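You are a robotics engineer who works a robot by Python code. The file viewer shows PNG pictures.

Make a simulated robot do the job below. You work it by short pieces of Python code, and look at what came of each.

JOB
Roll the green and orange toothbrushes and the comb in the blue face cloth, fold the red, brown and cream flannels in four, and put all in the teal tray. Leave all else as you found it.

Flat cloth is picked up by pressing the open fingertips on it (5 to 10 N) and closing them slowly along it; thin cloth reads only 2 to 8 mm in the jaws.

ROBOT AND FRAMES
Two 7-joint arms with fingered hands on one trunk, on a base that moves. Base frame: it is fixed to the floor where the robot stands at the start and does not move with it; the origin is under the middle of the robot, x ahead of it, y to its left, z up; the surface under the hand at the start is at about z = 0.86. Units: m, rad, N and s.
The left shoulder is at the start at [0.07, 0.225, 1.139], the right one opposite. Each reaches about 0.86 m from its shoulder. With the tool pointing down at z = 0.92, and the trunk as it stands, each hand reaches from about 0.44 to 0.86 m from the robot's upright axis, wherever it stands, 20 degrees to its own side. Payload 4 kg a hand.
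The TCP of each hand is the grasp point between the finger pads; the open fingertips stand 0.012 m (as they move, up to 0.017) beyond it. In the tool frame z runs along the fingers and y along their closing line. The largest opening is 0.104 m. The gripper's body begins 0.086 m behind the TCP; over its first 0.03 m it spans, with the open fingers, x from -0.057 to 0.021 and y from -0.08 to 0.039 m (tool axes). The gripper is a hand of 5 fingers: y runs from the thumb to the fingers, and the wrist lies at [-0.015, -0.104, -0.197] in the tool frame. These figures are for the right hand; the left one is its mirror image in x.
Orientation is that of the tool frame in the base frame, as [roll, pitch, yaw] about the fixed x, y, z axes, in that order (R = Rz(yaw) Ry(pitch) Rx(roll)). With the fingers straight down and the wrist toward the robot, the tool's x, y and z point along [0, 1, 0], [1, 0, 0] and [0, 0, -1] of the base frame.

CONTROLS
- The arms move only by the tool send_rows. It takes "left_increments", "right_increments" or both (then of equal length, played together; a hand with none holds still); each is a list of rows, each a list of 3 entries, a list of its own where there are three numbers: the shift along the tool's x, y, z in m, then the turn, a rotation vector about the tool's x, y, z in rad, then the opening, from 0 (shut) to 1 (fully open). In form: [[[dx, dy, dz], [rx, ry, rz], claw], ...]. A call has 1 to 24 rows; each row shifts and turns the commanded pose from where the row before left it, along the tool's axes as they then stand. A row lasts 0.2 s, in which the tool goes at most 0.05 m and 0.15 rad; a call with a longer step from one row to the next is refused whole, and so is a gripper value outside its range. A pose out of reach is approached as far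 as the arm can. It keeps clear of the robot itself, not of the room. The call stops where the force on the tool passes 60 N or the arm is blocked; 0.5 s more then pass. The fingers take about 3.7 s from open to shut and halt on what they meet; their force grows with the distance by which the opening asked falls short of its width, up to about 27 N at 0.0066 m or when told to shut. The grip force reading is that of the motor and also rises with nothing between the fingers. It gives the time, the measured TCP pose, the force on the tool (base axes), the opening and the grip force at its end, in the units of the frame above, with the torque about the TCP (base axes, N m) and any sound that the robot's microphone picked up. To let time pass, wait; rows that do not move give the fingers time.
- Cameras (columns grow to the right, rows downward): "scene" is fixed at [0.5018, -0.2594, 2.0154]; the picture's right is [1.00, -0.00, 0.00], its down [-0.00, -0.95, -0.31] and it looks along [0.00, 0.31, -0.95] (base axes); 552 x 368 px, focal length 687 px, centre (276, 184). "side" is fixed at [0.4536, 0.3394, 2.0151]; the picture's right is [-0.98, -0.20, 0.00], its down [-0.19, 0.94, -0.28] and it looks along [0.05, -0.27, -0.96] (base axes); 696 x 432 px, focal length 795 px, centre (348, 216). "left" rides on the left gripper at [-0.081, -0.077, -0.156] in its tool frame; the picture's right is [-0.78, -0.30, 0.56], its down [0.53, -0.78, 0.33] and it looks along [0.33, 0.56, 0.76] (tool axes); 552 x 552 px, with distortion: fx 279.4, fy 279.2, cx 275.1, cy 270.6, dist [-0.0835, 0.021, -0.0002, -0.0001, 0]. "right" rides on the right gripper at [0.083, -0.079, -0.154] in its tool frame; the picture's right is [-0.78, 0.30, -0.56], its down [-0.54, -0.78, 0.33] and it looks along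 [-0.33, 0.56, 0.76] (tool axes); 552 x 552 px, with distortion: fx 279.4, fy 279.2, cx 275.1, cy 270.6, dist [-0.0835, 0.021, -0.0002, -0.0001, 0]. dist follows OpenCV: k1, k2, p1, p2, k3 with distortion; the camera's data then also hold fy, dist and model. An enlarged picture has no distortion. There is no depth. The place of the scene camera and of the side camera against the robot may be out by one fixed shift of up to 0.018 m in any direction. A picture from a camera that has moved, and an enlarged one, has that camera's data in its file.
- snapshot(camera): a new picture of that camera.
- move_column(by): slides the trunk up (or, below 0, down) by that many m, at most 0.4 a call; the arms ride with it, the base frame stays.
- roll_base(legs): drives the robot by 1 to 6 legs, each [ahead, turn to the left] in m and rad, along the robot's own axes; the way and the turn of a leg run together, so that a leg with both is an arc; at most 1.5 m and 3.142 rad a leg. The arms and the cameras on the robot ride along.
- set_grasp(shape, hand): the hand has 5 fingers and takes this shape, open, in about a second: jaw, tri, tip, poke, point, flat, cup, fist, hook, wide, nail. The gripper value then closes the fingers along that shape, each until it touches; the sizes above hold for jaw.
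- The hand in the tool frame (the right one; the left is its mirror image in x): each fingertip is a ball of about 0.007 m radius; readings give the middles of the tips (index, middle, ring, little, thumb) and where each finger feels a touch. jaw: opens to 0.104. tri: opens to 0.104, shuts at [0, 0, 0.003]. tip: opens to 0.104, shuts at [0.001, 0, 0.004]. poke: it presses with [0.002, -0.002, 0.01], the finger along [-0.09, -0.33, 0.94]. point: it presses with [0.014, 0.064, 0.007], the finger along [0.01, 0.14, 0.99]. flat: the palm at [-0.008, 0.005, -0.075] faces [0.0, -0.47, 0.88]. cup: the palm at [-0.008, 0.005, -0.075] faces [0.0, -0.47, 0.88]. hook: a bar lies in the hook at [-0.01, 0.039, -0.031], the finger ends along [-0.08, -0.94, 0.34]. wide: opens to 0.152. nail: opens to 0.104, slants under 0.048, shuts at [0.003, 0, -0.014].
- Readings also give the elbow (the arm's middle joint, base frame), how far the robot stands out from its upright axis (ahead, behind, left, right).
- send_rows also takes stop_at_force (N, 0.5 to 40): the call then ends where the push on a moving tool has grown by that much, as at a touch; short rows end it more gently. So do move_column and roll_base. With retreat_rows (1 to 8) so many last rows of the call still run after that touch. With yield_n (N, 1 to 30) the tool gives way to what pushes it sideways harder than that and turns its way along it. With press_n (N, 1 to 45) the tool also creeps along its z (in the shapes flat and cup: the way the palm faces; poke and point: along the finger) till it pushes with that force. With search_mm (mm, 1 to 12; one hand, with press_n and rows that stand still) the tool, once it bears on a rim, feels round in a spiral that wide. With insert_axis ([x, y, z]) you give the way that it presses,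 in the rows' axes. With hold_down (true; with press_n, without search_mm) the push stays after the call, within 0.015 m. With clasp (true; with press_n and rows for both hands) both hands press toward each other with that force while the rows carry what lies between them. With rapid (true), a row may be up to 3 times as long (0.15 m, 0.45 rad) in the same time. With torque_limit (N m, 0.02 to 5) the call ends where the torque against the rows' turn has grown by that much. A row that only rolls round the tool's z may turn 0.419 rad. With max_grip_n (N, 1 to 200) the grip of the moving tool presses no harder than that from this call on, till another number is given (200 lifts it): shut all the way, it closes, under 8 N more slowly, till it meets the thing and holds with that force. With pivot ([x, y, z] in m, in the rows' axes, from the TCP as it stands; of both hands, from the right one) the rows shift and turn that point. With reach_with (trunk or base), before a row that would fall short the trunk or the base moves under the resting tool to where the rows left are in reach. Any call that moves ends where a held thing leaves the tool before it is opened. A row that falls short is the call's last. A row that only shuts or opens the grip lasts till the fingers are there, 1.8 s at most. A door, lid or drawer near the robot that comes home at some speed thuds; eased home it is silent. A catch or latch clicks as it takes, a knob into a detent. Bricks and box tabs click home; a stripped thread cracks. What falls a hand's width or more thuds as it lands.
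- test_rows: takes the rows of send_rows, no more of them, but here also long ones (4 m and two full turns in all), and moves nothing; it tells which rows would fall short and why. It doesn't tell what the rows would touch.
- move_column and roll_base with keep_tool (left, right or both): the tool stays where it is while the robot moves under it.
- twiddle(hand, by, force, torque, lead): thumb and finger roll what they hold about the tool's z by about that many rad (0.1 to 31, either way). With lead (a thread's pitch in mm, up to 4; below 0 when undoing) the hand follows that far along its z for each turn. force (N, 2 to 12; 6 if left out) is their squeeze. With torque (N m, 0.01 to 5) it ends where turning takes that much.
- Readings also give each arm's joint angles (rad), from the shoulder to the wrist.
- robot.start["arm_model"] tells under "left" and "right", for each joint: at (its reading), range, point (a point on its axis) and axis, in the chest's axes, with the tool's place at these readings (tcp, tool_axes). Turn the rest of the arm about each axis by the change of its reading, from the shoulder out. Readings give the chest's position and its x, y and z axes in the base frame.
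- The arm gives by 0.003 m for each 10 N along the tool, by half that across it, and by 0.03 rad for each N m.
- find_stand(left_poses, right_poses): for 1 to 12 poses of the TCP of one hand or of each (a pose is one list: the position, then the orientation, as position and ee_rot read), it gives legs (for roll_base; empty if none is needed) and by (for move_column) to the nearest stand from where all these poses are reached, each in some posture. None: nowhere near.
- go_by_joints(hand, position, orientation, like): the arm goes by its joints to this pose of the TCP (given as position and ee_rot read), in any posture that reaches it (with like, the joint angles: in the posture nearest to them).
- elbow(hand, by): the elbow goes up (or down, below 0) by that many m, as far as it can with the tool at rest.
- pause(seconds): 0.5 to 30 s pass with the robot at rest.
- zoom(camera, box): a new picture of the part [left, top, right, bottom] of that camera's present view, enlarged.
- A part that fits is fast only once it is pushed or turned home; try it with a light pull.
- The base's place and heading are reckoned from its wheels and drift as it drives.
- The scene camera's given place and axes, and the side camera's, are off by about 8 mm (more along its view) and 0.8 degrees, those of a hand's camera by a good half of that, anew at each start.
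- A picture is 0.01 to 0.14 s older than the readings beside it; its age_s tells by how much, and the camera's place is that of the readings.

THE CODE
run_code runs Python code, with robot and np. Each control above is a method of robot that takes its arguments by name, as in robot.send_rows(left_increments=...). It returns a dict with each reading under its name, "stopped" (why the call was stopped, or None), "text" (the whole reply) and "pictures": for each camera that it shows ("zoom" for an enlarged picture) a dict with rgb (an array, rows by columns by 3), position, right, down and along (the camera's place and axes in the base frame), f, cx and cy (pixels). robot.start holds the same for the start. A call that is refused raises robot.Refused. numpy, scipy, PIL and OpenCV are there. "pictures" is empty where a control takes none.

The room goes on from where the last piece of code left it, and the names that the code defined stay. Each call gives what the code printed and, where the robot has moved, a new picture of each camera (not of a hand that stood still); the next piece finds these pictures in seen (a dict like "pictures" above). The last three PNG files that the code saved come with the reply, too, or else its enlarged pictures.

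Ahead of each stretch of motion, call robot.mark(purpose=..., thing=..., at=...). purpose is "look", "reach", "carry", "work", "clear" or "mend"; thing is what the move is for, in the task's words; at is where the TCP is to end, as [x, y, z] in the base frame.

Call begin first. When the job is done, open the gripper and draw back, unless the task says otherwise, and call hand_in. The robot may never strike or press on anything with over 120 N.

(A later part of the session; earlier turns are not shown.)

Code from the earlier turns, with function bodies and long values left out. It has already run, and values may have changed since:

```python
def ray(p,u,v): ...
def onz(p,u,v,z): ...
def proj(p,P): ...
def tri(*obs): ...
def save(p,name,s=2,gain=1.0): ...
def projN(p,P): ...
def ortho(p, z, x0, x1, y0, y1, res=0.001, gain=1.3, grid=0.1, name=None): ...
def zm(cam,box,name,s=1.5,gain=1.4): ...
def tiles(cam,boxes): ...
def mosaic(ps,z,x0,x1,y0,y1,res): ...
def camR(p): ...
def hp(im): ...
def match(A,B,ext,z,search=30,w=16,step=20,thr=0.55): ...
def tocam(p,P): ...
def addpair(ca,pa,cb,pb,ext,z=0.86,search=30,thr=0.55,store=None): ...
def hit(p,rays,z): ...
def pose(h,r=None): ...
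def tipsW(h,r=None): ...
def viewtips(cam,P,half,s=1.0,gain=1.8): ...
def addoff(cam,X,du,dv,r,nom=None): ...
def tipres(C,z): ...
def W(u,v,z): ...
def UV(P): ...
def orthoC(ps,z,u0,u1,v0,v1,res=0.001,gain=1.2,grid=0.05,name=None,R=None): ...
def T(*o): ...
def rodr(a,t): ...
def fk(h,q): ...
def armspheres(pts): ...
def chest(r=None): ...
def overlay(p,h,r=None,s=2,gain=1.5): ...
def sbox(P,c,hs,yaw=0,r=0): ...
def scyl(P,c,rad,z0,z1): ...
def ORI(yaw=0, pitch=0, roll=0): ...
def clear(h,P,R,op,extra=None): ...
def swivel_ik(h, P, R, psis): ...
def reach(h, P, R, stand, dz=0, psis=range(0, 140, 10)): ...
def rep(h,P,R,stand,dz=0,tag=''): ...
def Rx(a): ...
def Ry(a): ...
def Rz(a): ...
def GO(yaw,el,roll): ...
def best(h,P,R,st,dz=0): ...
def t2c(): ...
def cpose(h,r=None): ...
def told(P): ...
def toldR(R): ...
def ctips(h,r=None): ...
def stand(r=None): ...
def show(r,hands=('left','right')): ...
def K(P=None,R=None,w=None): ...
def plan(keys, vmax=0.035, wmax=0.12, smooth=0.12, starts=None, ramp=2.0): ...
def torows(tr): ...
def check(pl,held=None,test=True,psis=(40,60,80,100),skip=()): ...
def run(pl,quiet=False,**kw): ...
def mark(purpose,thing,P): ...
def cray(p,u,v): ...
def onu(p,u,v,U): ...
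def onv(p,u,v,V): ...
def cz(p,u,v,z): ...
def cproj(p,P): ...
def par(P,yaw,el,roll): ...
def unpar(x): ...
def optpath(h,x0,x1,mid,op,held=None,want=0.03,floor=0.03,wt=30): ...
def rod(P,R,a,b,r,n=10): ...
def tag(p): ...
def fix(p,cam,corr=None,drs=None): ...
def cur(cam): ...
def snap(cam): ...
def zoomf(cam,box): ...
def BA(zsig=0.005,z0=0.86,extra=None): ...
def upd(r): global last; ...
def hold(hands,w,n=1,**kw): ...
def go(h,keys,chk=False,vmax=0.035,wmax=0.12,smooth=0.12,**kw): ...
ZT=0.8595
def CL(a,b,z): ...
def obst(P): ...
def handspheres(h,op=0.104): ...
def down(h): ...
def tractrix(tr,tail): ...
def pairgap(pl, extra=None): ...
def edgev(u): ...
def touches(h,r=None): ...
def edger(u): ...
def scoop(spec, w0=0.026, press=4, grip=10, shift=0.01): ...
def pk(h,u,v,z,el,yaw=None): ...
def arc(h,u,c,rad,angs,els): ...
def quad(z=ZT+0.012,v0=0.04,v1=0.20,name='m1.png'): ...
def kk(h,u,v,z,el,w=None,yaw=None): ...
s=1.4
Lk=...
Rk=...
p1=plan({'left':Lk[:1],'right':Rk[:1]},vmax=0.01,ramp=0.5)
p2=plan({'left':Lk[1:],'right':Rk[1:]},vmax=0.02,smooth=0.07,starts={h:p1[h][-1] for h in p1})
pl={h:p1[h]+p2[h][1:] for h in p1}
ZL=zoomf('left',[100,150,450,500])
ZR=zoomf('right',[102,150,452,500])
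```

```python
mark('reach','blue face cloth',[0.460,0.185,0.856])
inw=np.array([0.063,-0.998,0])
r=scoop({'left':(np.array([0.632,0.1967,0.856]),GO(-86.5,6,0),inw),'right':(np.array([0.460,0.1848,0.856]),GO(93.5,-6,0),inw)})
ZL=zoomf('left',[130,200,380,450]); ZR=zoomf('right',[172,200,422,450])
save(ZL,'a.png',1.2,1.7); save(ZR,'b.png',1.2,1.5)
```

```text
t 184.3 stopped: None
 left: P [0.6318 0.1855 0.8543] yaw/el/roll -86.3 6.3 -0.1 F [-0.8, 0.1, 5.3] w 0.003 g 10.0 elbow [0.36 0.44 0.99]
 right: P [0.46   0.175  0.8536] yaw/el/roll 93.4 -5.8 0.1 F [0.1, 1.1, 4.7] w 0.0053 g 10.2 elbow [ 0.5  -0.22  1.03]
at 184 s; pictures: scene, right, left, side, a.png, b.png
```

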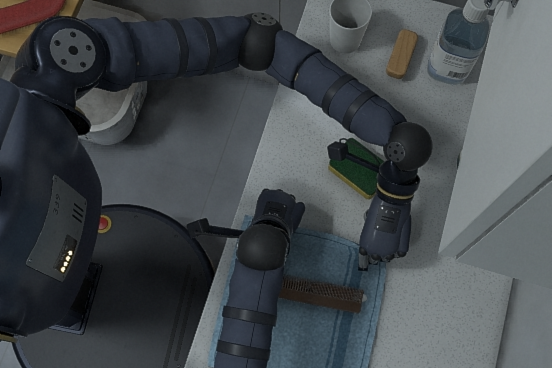

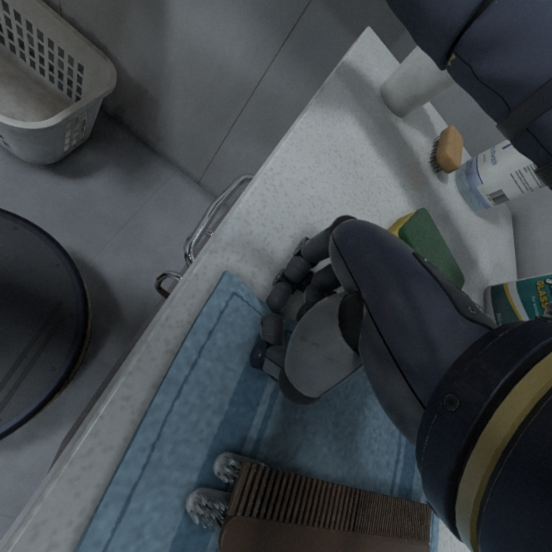

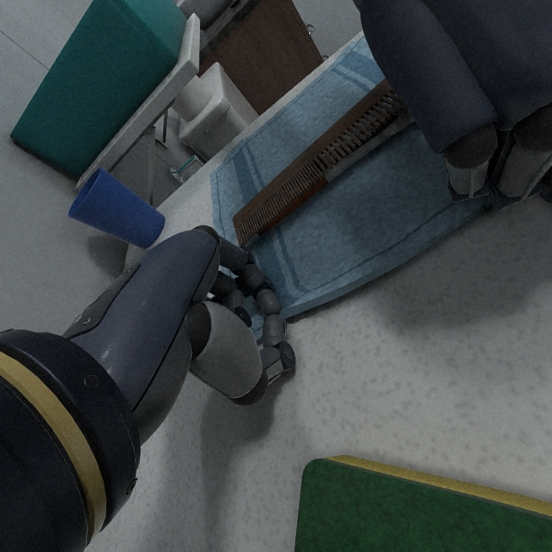

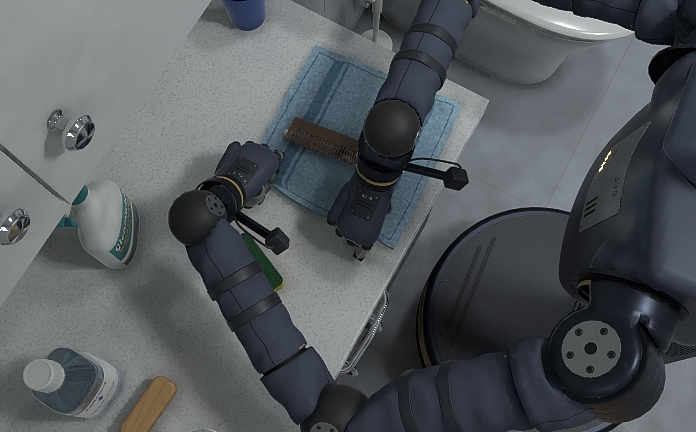

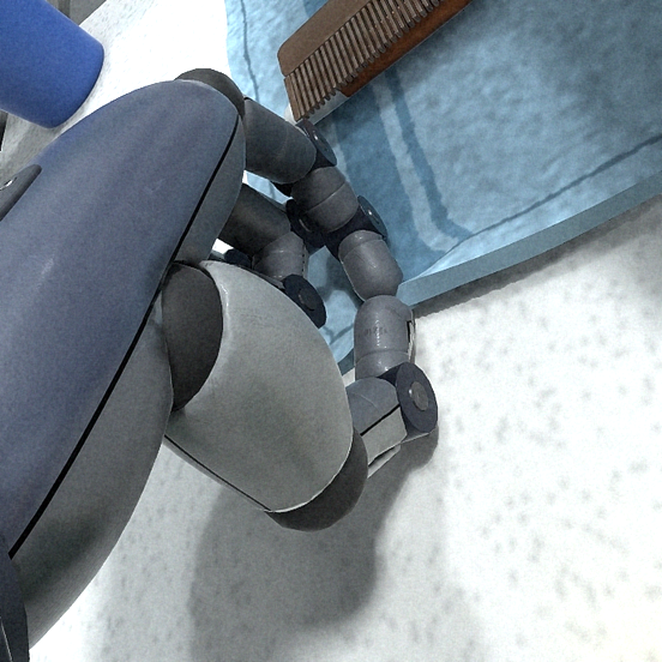

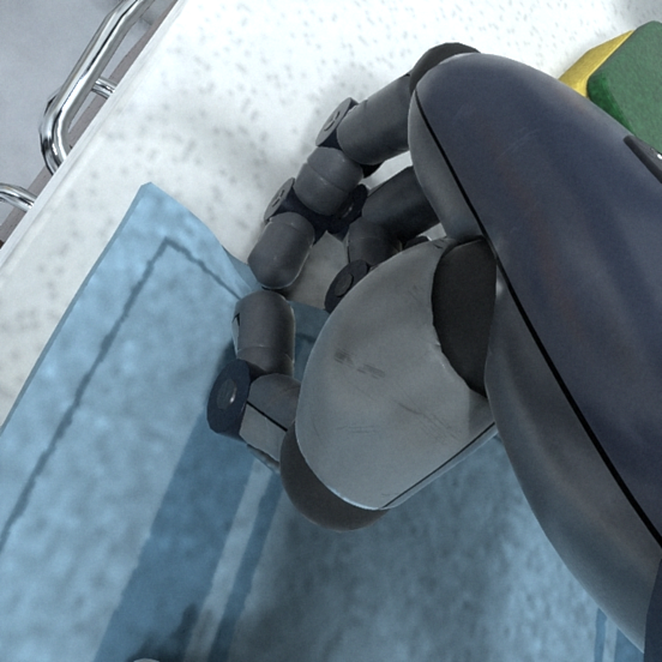

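```python
mark('work','blue face cloth',[0.468,0.054,0.882])
Lk=[pk('left',0.6325,0.178,0.890,6,-86.5),pk('left',0.634,0.155,0.918,2,-86.5),pk('left',0.6365,0.118,0.932,-5,-86.5),pk('left',0.6385,0.084,0.914,-13,-86.5),pk('left',0.640,0.065,0.888,-20,-86.5)]
Rk=[pk('right',0.4605,0.167,0.890,-6,93.5),pk('right',0.462,0.143,0.920,-2,93.5),pk('right',0.4645,0.104,0.936,5,93.5),pk('right',0.4665,0.071,0.919,13,93.5),pk('right',0.468,0.053,0.894,20,93.5)]
pl=plan({'left':Lk,'right':Rk},vmax=0.016,smooth=0.08)
check(pl,test=False); pairgap(pl)
r=run(pl)
ZL=zoomf('left',[100,150,450,500]); ZR=zoomf('right',[102,150,452,500])
save(ZL,'a.png',1.4,1.7); save(ZR,'b.png',1.4,1.5)
quad(ZT+0.015,0.0,0.2,'c.png')
```

```text
left 13 rows; hand {} low 0.0004 arm {} joint margin 0.63
right 13 rows; hand {} low -0.0007 arm {} joint margin 0.35
hand gap 0.068 at row 13
t 187.4 stopped: None
 left: P [0.6402 0.0696 0.8754] yaw/el/roll -86.5 -20.3 0.2 F [0.5, -1.4, 0.9] w 0.0 g 9.4 elbow [0.45 0.33 1.04]
 right: P [0.4681 0.0562 0.8819] yaw/el/roll 93.7 19.9 -0.2 F [1.7, -0.6, 0.5] w 0.0011 g 10.2 elbow [ 0.4 -0.4  1. ]
at 187 s; pictures: scene, right, left, side, a.png, b.png, c.png
```

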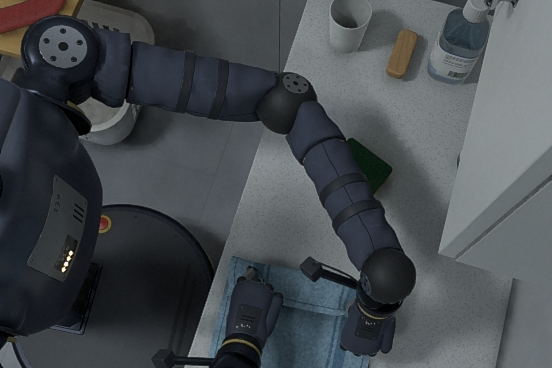

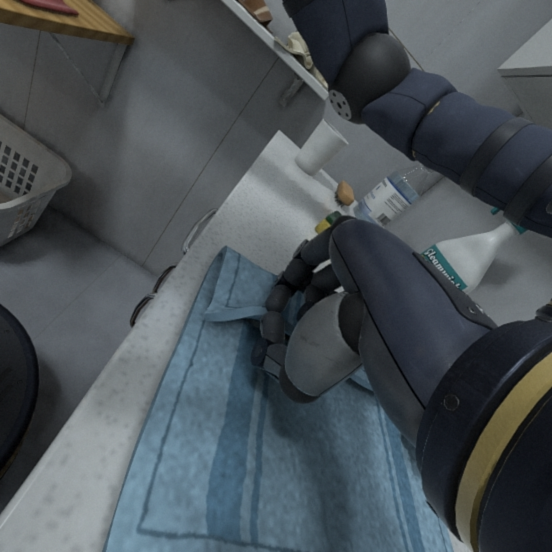

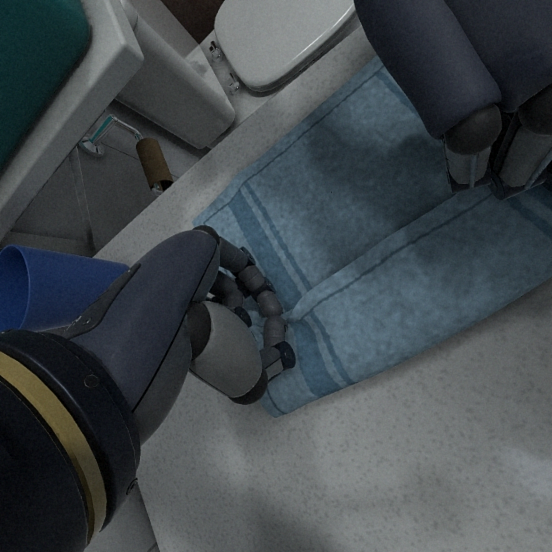

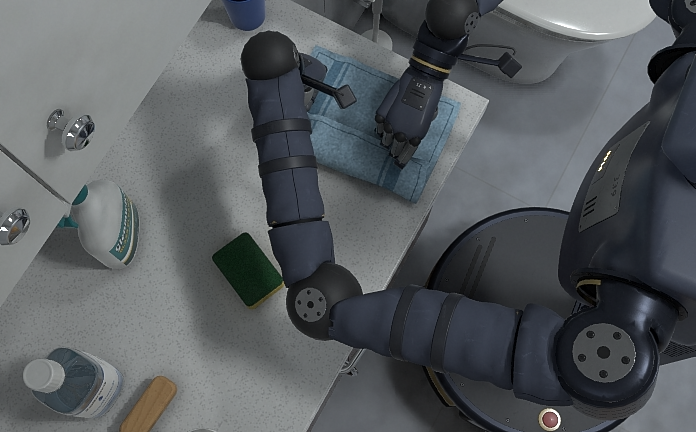

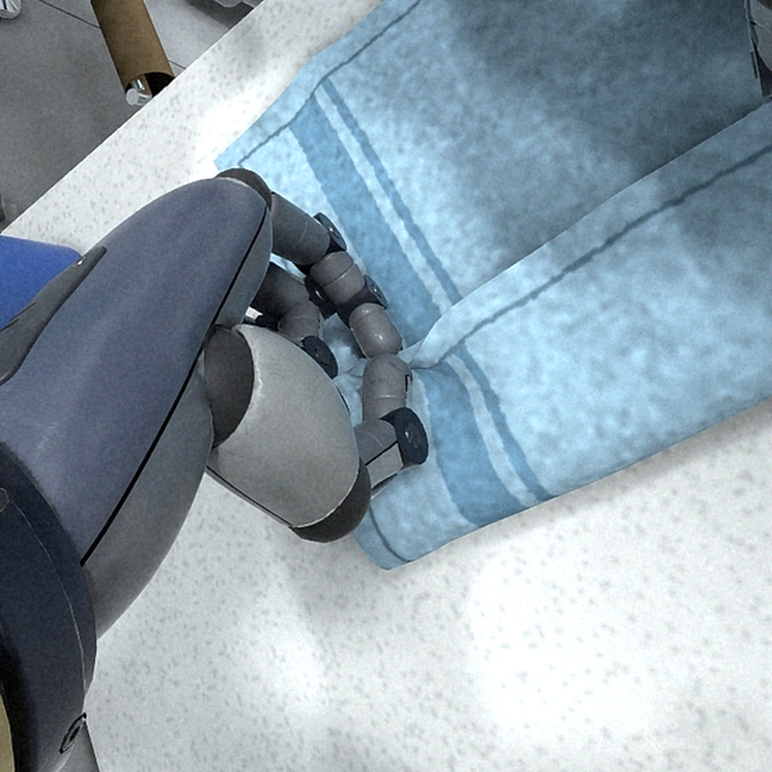

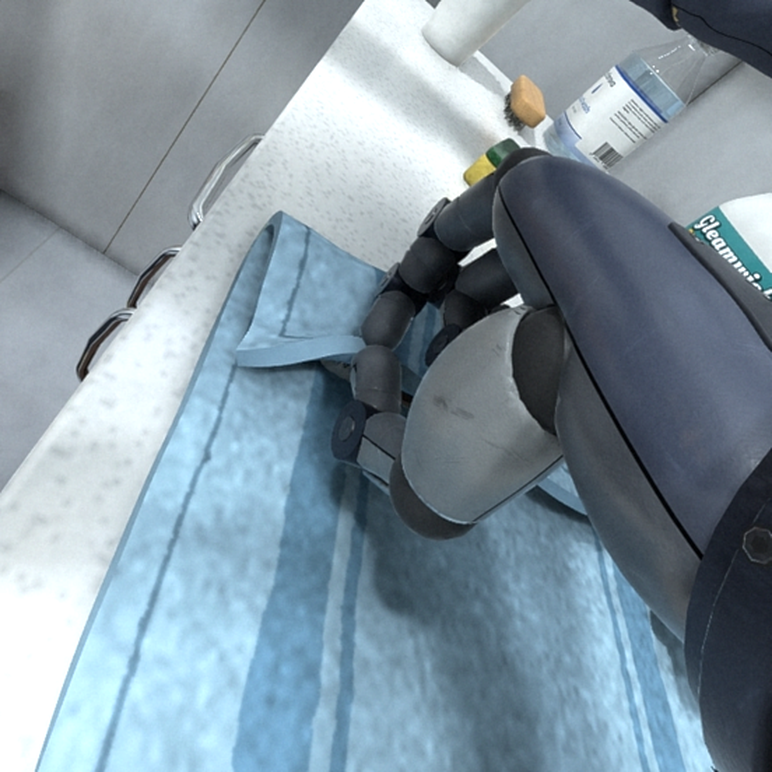

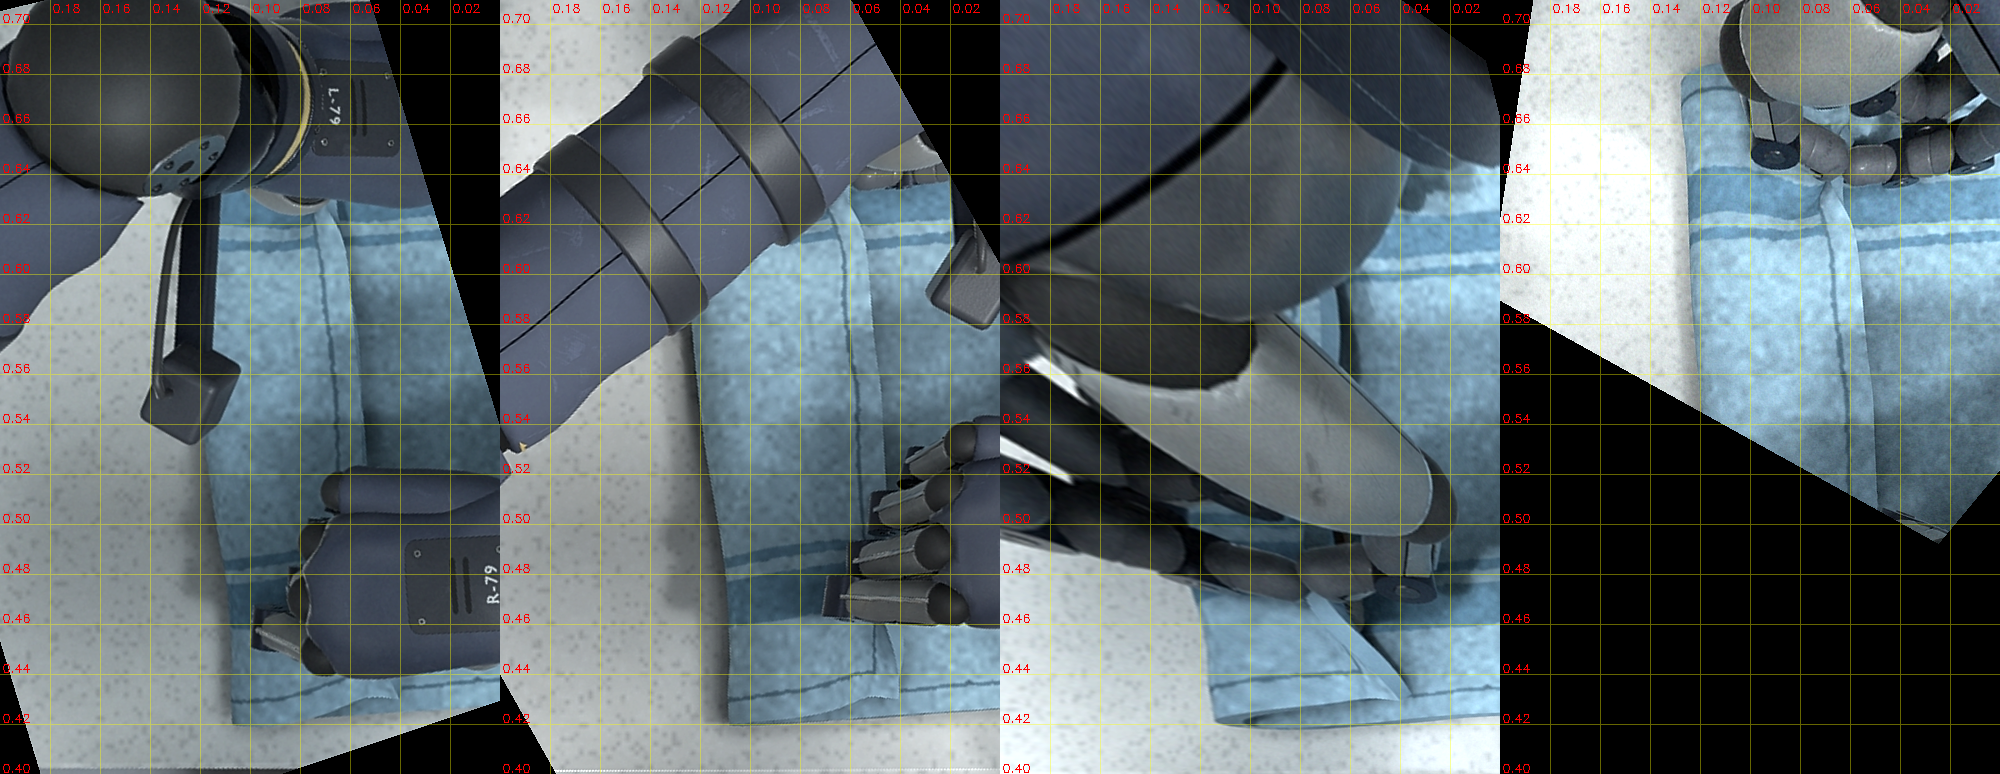

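```python
Lk=[pk('left',0.6403,0.060,0.885,-20,-86.5)]
Rk=[pk('right',0.4683,0.047,0.889,20,93.5)]
r=run(plan({'left':Lk,'right':Rk},vmax=0.01),quiet=True)
hold(['left','right'],0.022,1)
mark('reach','blue face cloth',[0.466,-0.058,0.878])
Lk=[kk('left',0.6412,0.045,0.874,-18,0.022,-86.5),kk('left',0.640,0.005,0.886,-12,0.026,-86.5),kk('left',0.637,-0.046,0.878,-6,0.026,-86.5)]
Rk=[kk('right',0.469,0.032,0.877,18,0.022,93.5),kk('right',0.468,-0.008,0.888,12,0.026,93.5),kk('right',0.466,-0.058,0.878,6,0.026,93.5)]
pl=plan({'left':Lk,'right':Rk},vmax=0.02,smooth=0.07)
check(pl,test=False); pairgap(pl)
r=run(pl)
ZL=zoomf('left',[100,150,450,500]); ZR=zoomf('right',[102,150,452,500])
save(ZL,'a.png',1.4,1.7); save(ZR,'b.png',1.4,1.5)
quad(ZT+0.004,-0.09,0.15,'c.png')
```

```text
t 189.6 stopped: None
 left: P [0.64   0.0634 0.8749] yaw/el/roll -86.7 -20.1 -0.3 F [-1.0, -0.8, 1.9] w 0.022 g 0.0 elbow [0.45 0.32 1.04]
 right: P [0.4683 0.0512 0.879 ] yaw/el/roll 93.2 19.9 -0.1 F [0.1, -0.2, 0.4] w 0.0228 g 0.1 elbow [ 0.4  -0.41  1.  ]
left 8 rows; hand {'shelf': (0.013, 8)} low 0.0136 arm {} joint margin 0.48
right 8 rows; hand {} low 0.0154 arm {} joint margin 0.27
hand gap 0.070 at row 0
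t 191.7 stopped: None
 left: P [ 0.6364 -0.0469  0.8781] yaw/el/roll -86.6 -6.1 0.2 F [-0.5, 0.6, 0.8] w 0.0255 g 0.0 elbow [0.45 0.27 1.03]
 right: P [ 0.4654 -0.0589  0.8778] yaw/el/roll 93.8 5.8 0.1 F [1.4, 0.1, 0.2] w 0.0262 g 0.0 elbow [ 0.36 -0.46  1.05]
at 192 s; pictures: scene, right, left, side, a.png, b.png
```

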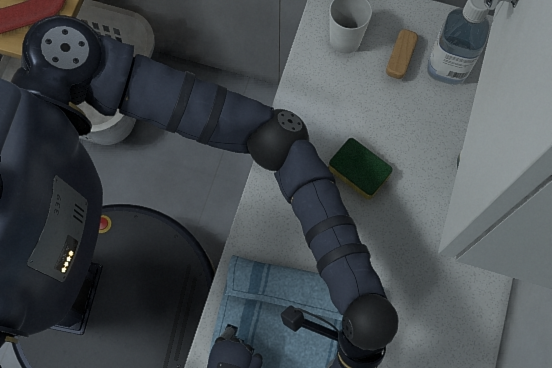

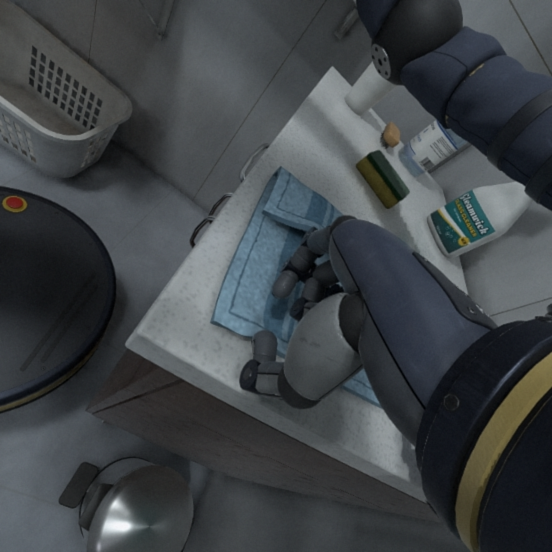

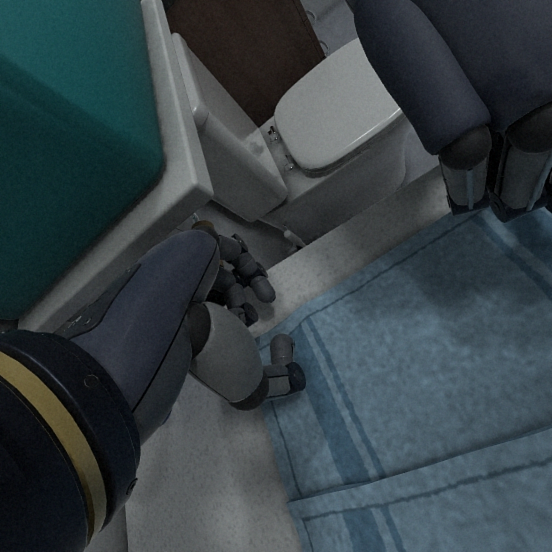

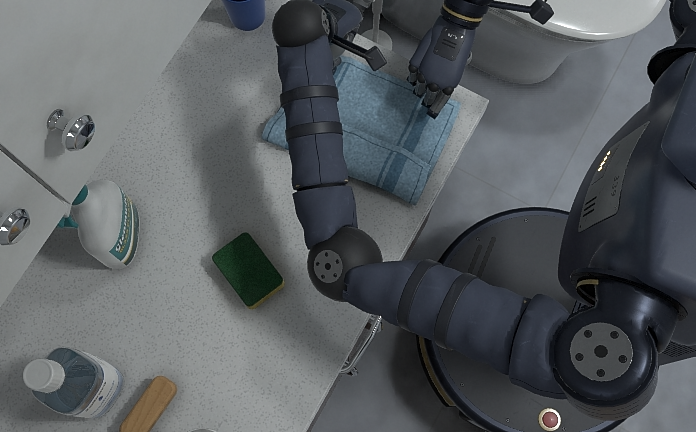

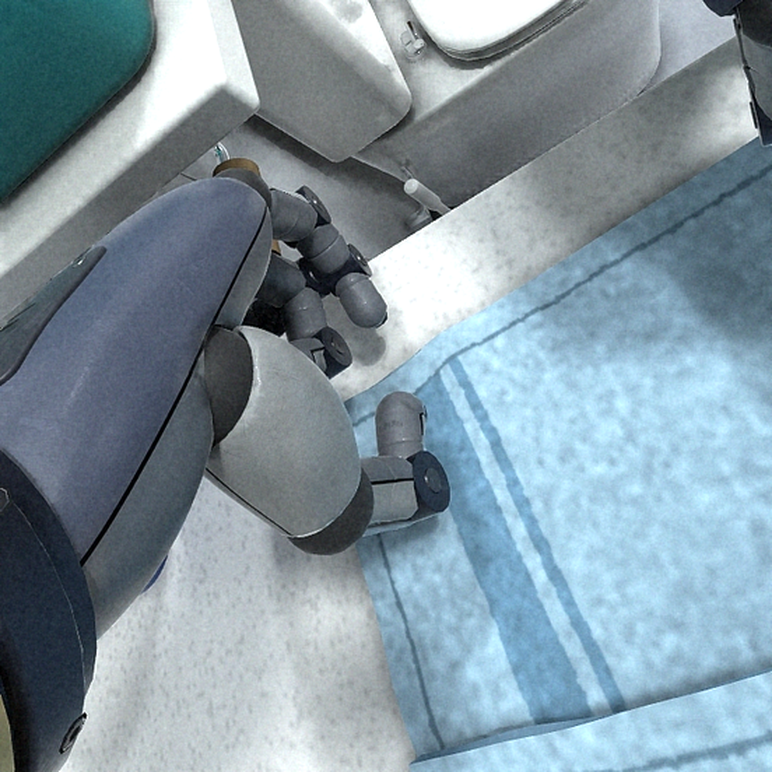

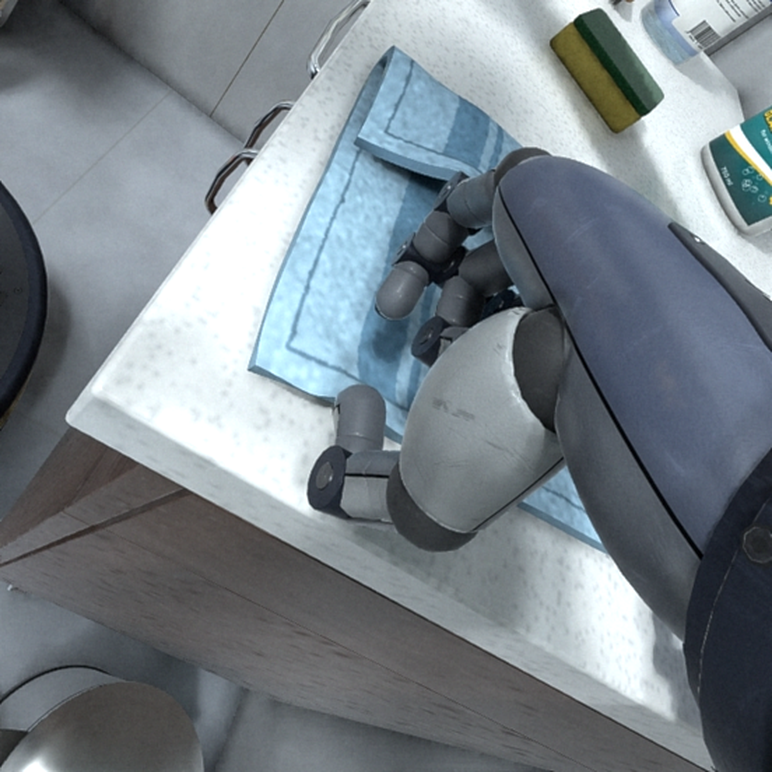

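```python
s=1.4
for p in [(346,402),(380,383),(420,350),(450,326),(520,288),(700,175)]: print('L',cz(ZL,p[0]/s,p[1]/s,0.864).round(4))
for p in [(250,369),(300,389),(332,402),(395,440),(525,507),(600,548)]: print('R',cz(ZR,p[0]/s,p[1]/s,0.860).round(4))
quad(ZT+0.018,0.0,0.2,'c.png')
```

```text
L [ 0.6707 -0.0506  0.864 ]
L [ 0.6537 -0.0512  0.864 ]
L [ 0.6334 -0.0555  0.864 ]
L [ 0.6189 -0.0583  0.864 ]
L [ 0.5898 -0.0587  0.864 ]
L [ 0.5244 -0.0639  0.864 ]
R [ 0.4374 -0.0723  0.86  ]
R [ 0.4562 -0.0686  0.86  ]
R [ 0.4691 -0.0661  0.86  ]
R [ 0.4981 -0.0651  0.86  ]
R [ 0.5663 -0.0583  0.86  ]
R [ 0.6132 -0.0546  0.86  ]
at 192 s; pictures: c.png
```

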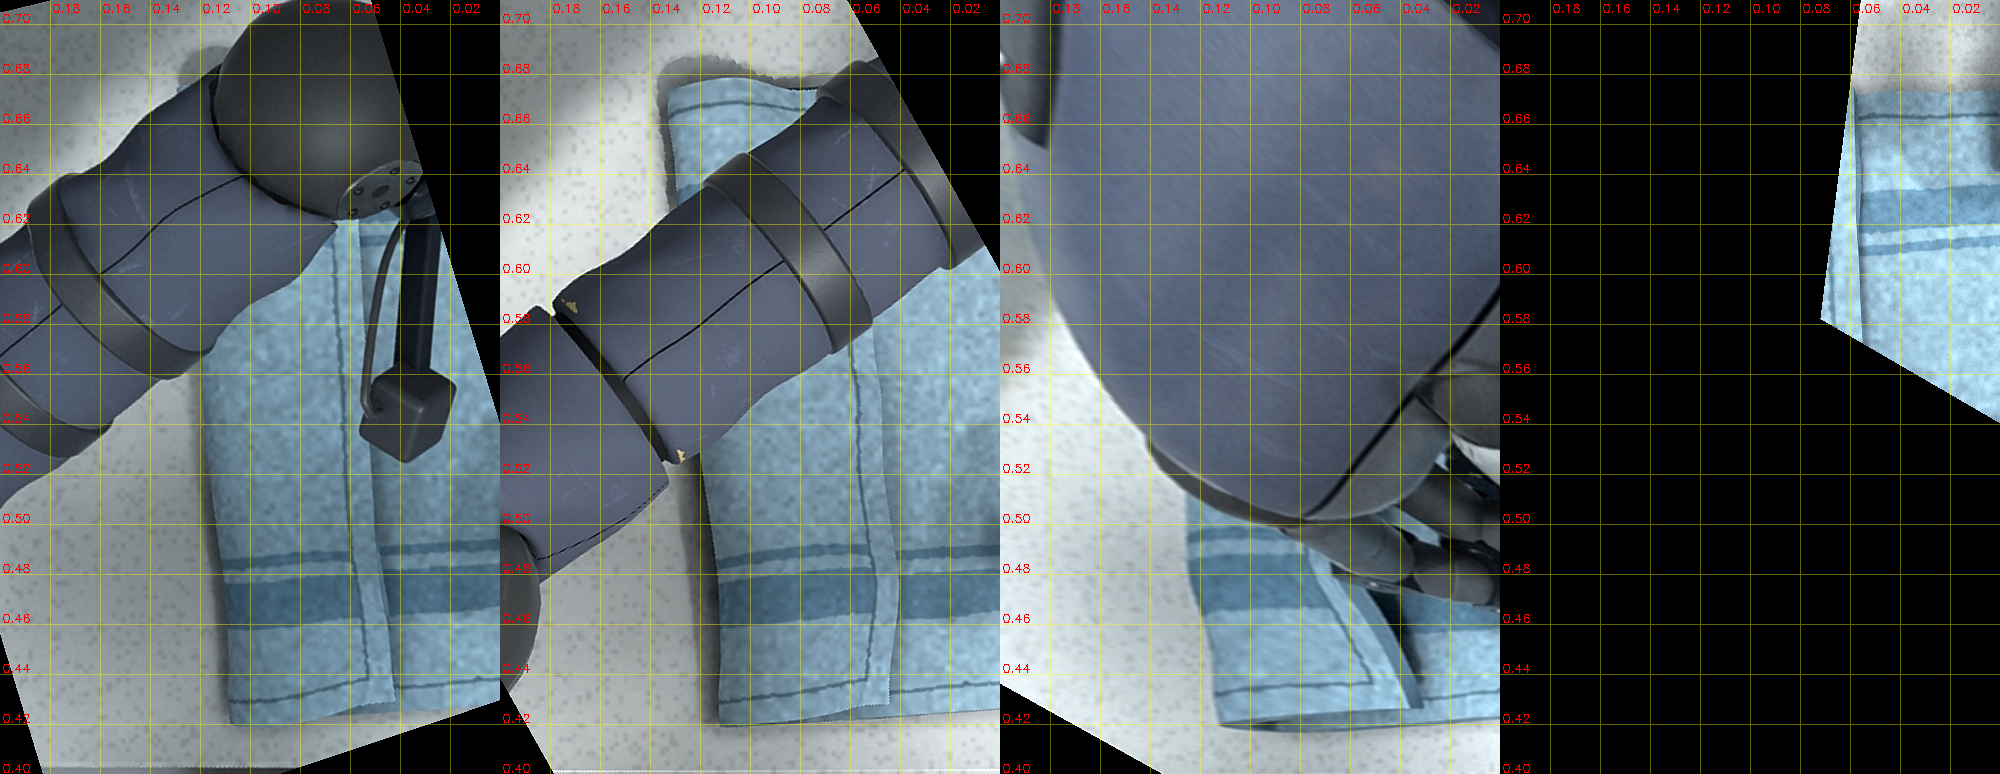

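```python
mark('reach','blue face cloth',[0.466,-0.061,0.856])
inw=np.array([-0.063,0.998,0])
r=scoop({'left':(np.array([0.638,-0.0487,0.856]),GO(-86.5,-6,0),inw),'right':(np.array([0.467,-0.0615,0.856]),GO(93.5,6,0),inw)})
ZL=zoomf('left',[130,200,380,450]); ZR=zoomf('right',[172,200,422,450])
save(ZL,'a.png',1.2,1.7); save(ZR,'b.png',1.2,1.5)
```

```text
t 196.9 stopped: None
 left: P [ 0.6375 -0.0381  0.8541] yaw/el/roll -86.3 -5.8 -0.1 F [-1.6, -2.2, 4.5] w 0.0042 g 10.1 elbow [0.44 0.28 1.01]
 right: P [ 0.467  -0.0505  0.8528] yaw/el/roll 93.3 5.9 0.2 F [0.2, -2.4, 4.4] w 0.0049 g 10.1 elbow [ 0.36 -0.46  1.04]
at 197 s; pictures: scene, right, left, side, a.png, b.png
```

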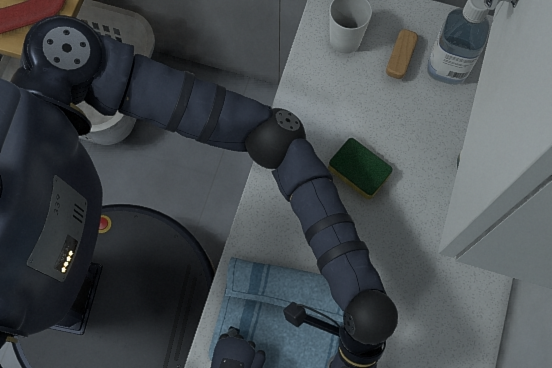

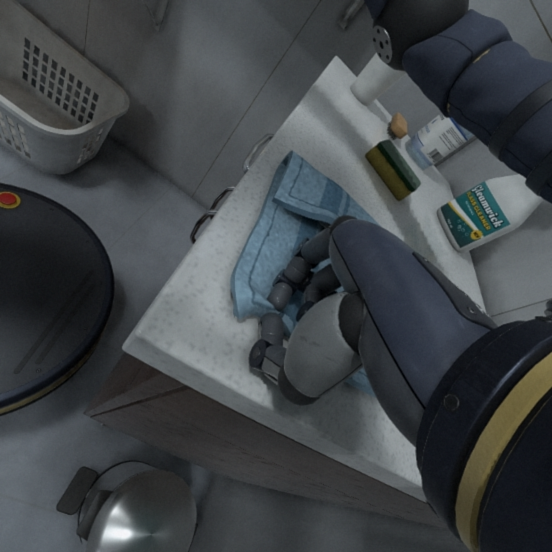

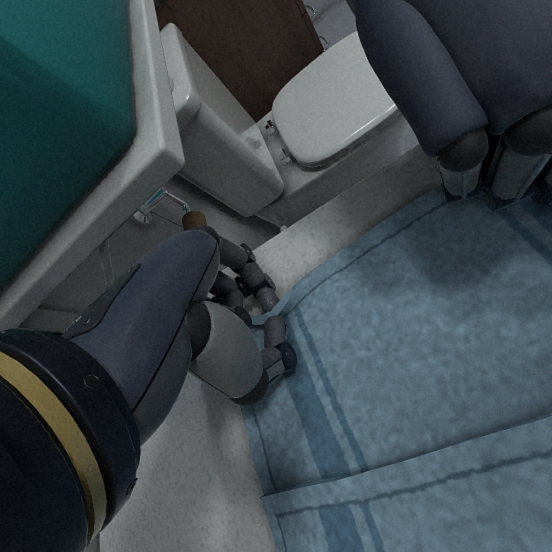

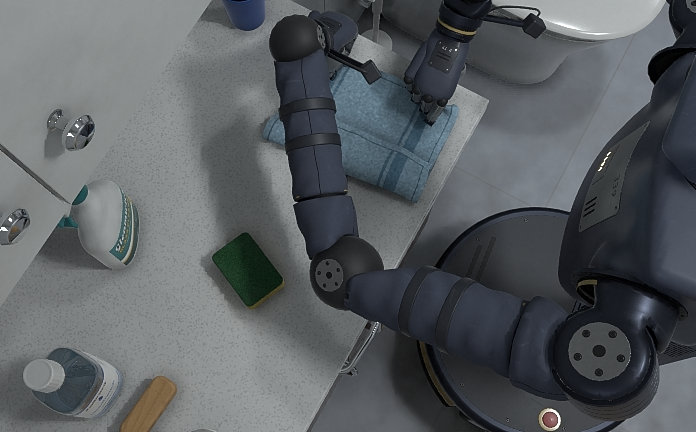

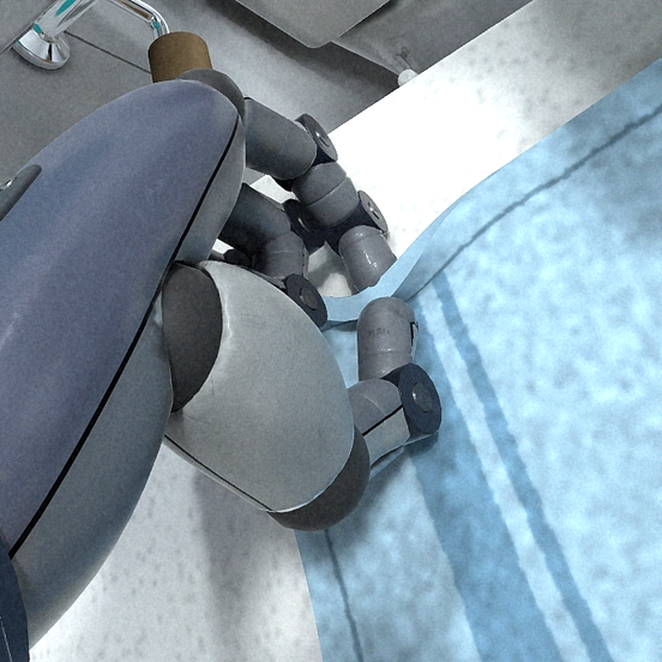

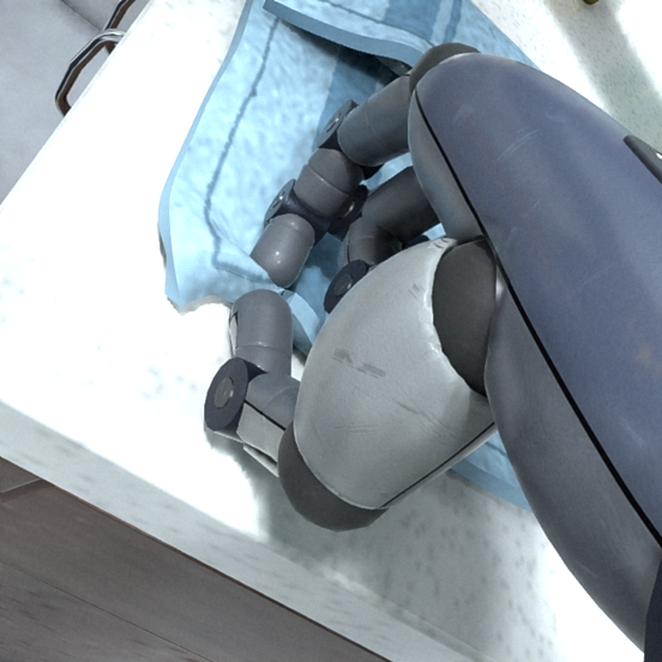

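```python
mark('work','blue face cloth',[0.461,0.036,0.955])
Lk=[pk('left',0.637,-0.030,0.895,-6,-86.5),pk('left',0.635,0.0,0.940,-2,-86.5),pk('left',0.632,0.050,0.968,4,-86.5)]
Rk=[pk('right',0.4665,-0.042,0.895,6,93.5),pk('right',0.4645,-0.012,0.940,2,93.5),pk('right',0.4615,0.038,0.966,-4,93.5)]
pl=plan({'left':Lk,'right':Rk},vmax=0.018,smooth=0.08)
r=run(pl)
ZL=zoomf('left',[100,200,450,550]); ZR=zoomf('right',[102,200,452,550])
save(ZL,'a.png',1.4,1.7); save(ZR,'b.png',1.4,1.5)
quad(ZT+0.018,0.0,0.2,'c.png')
```

```text
t 199.4 stopped: None
 left: P [0.6324 0.0496 0.9553] yaw/el/roll -86.6 3.8 0.2 F [-0.2, 0.0, 0.9] w 0.0038 g 10.0 elbow [0.43 0.36 1.03]
 right: P [0.4617 0.0372 0.9536] yaw/el/roll 93.4 -3.4 -0.4 F [0.2, -1.1, -0.8] w 0.0027 g 10.3 elbow [ 0.47 -0.35  1.07]
at 200 s; pictures: scene, right, left, side, a.png, b.png, c.png
```

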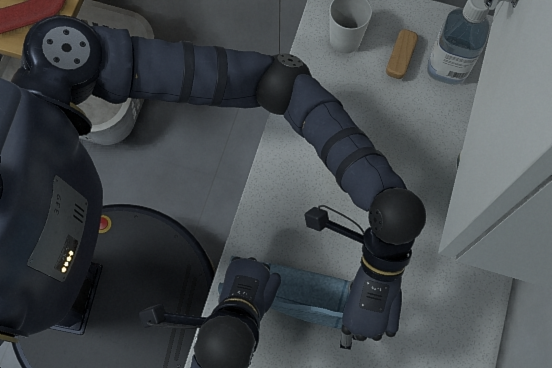

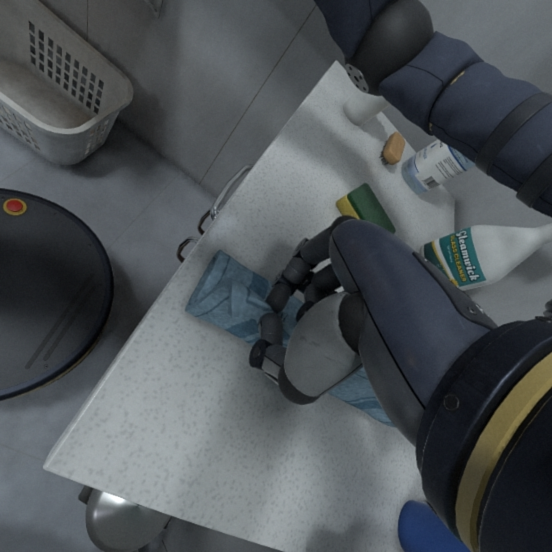

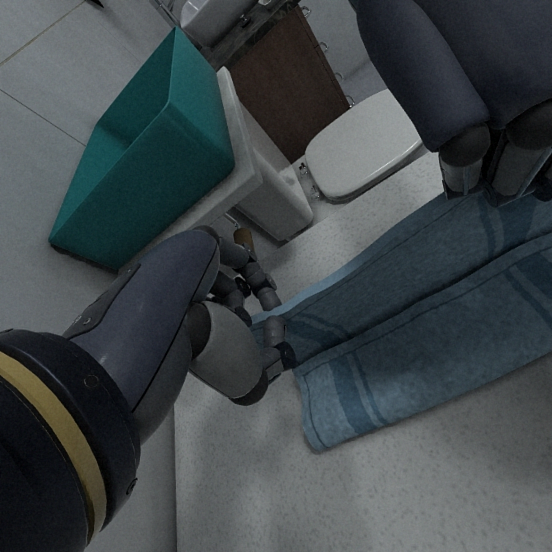

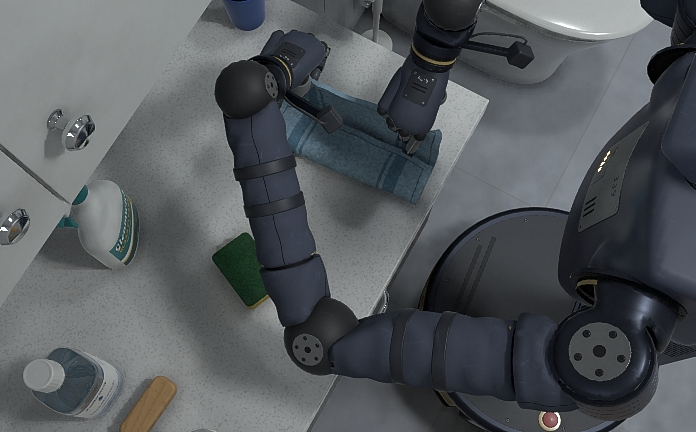

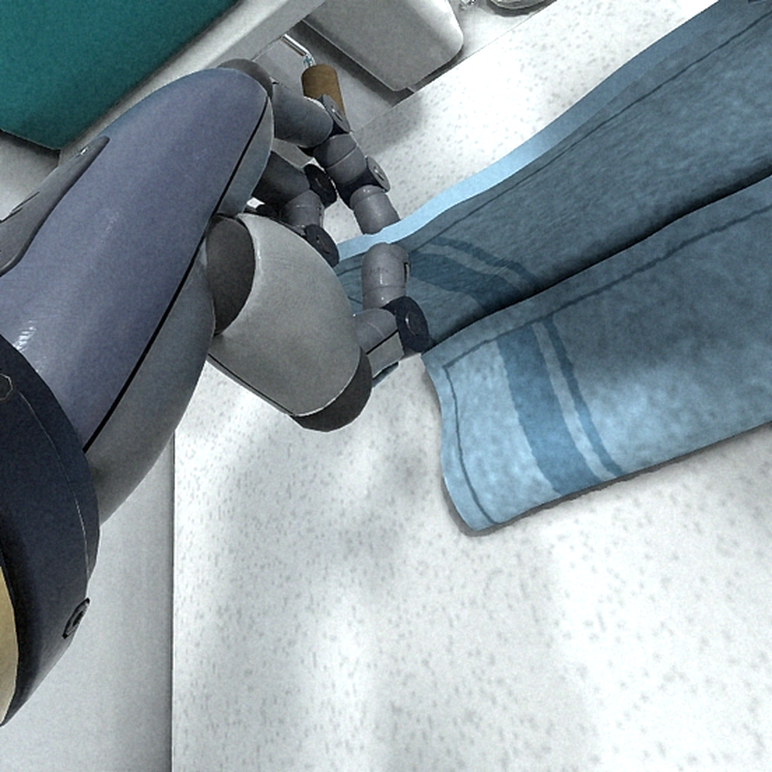

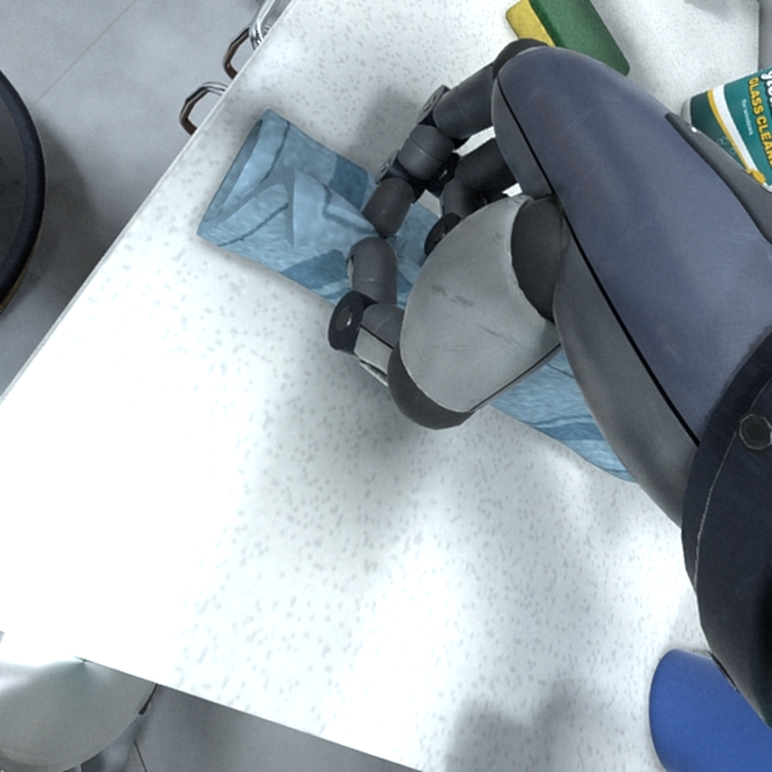

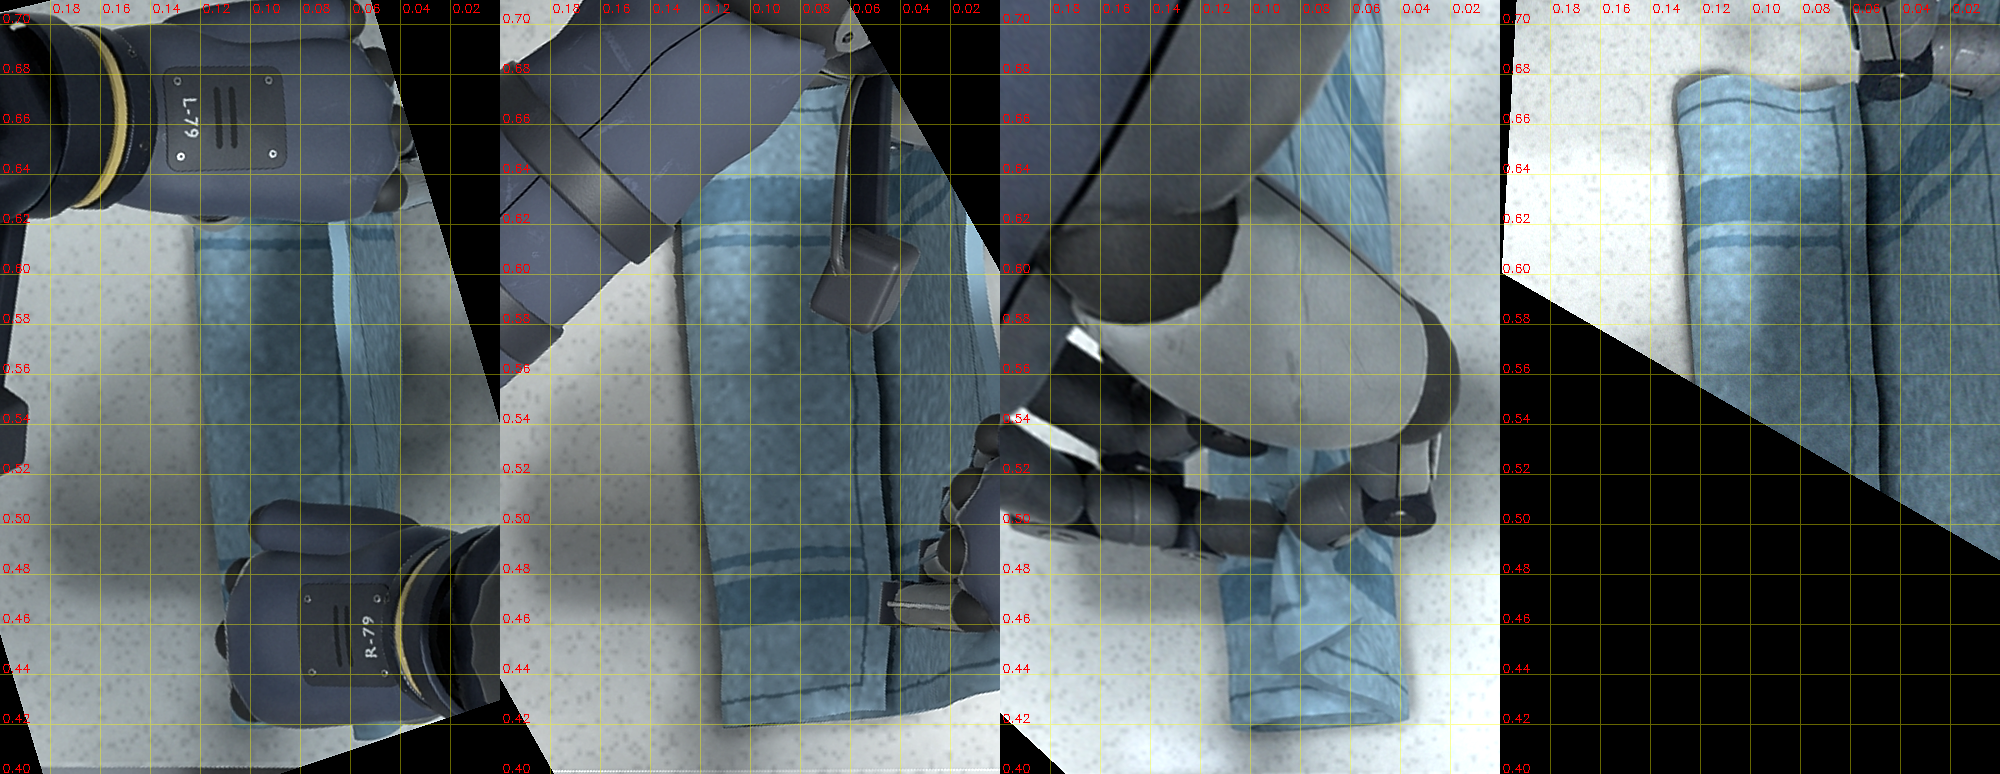

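```python
mark('work','blue face cloth',[0.457,0.120,0.880])
Lk=[pk('left',0.630,0.088,0.960,9,-86.5),pk('left',0.628,0.122,0.936,14,-86.5),pk('left',0.627,0.139,0.903,18,-86.5),pk('left',0.627,0.142,0.883,20,-86.5)]
Rk=[pk('right',0.4595,0.073,0.959,-9,93.5),pk('right',0.4575,0.104,0.937,-15,93.5),pk('right',0.4565,0.119,0.908,-20,93.5),pk('right',0.4565,0.122,0.890,-22,93.5)]
pl=plan({'left':Lk,'right':Rk},vmax=0.015,smooth=0.06)
check(pl,test=False); pairgap(pl)
r=run(pl)
ZL=zoomf('left',[100,150,450,500]); ZR=zoomf('right',[102,200,452,550])
save(ZL,'a.png',1.4,1.7); save(ZR,'b.png',1.4,1.5)
quad(ZT+0.018,0.0,0.2,'c.png')
```

```text
left 11 rows; hand {} low 0.0117 arm {} joint margin 0.76
right 11 rows; hand {} low 0.0221 arm {} joint margin 0.33
hand gap 0.074 at row 0
t 202.2 stopped: None
 left: P [0.6266 0.1382 0.8722] yaw/el/roll -86.6 20.3 -0.0 F [0.0, 1.8, 1.1] w 0.0038 g 9.9 elbow [0.35 0.42 0.96]
 right: P [0.456  0.1179 0.8787] yaw/el/roll 93.6 -22.3 -0.0 F [0.4, -0.1, 0.4] w 0.0023 g 10.1 elbow [ 0.51 -0.21  1.07]
at 202 s; pictures: scene, right, left, side, a.png, b.png, c.png
```

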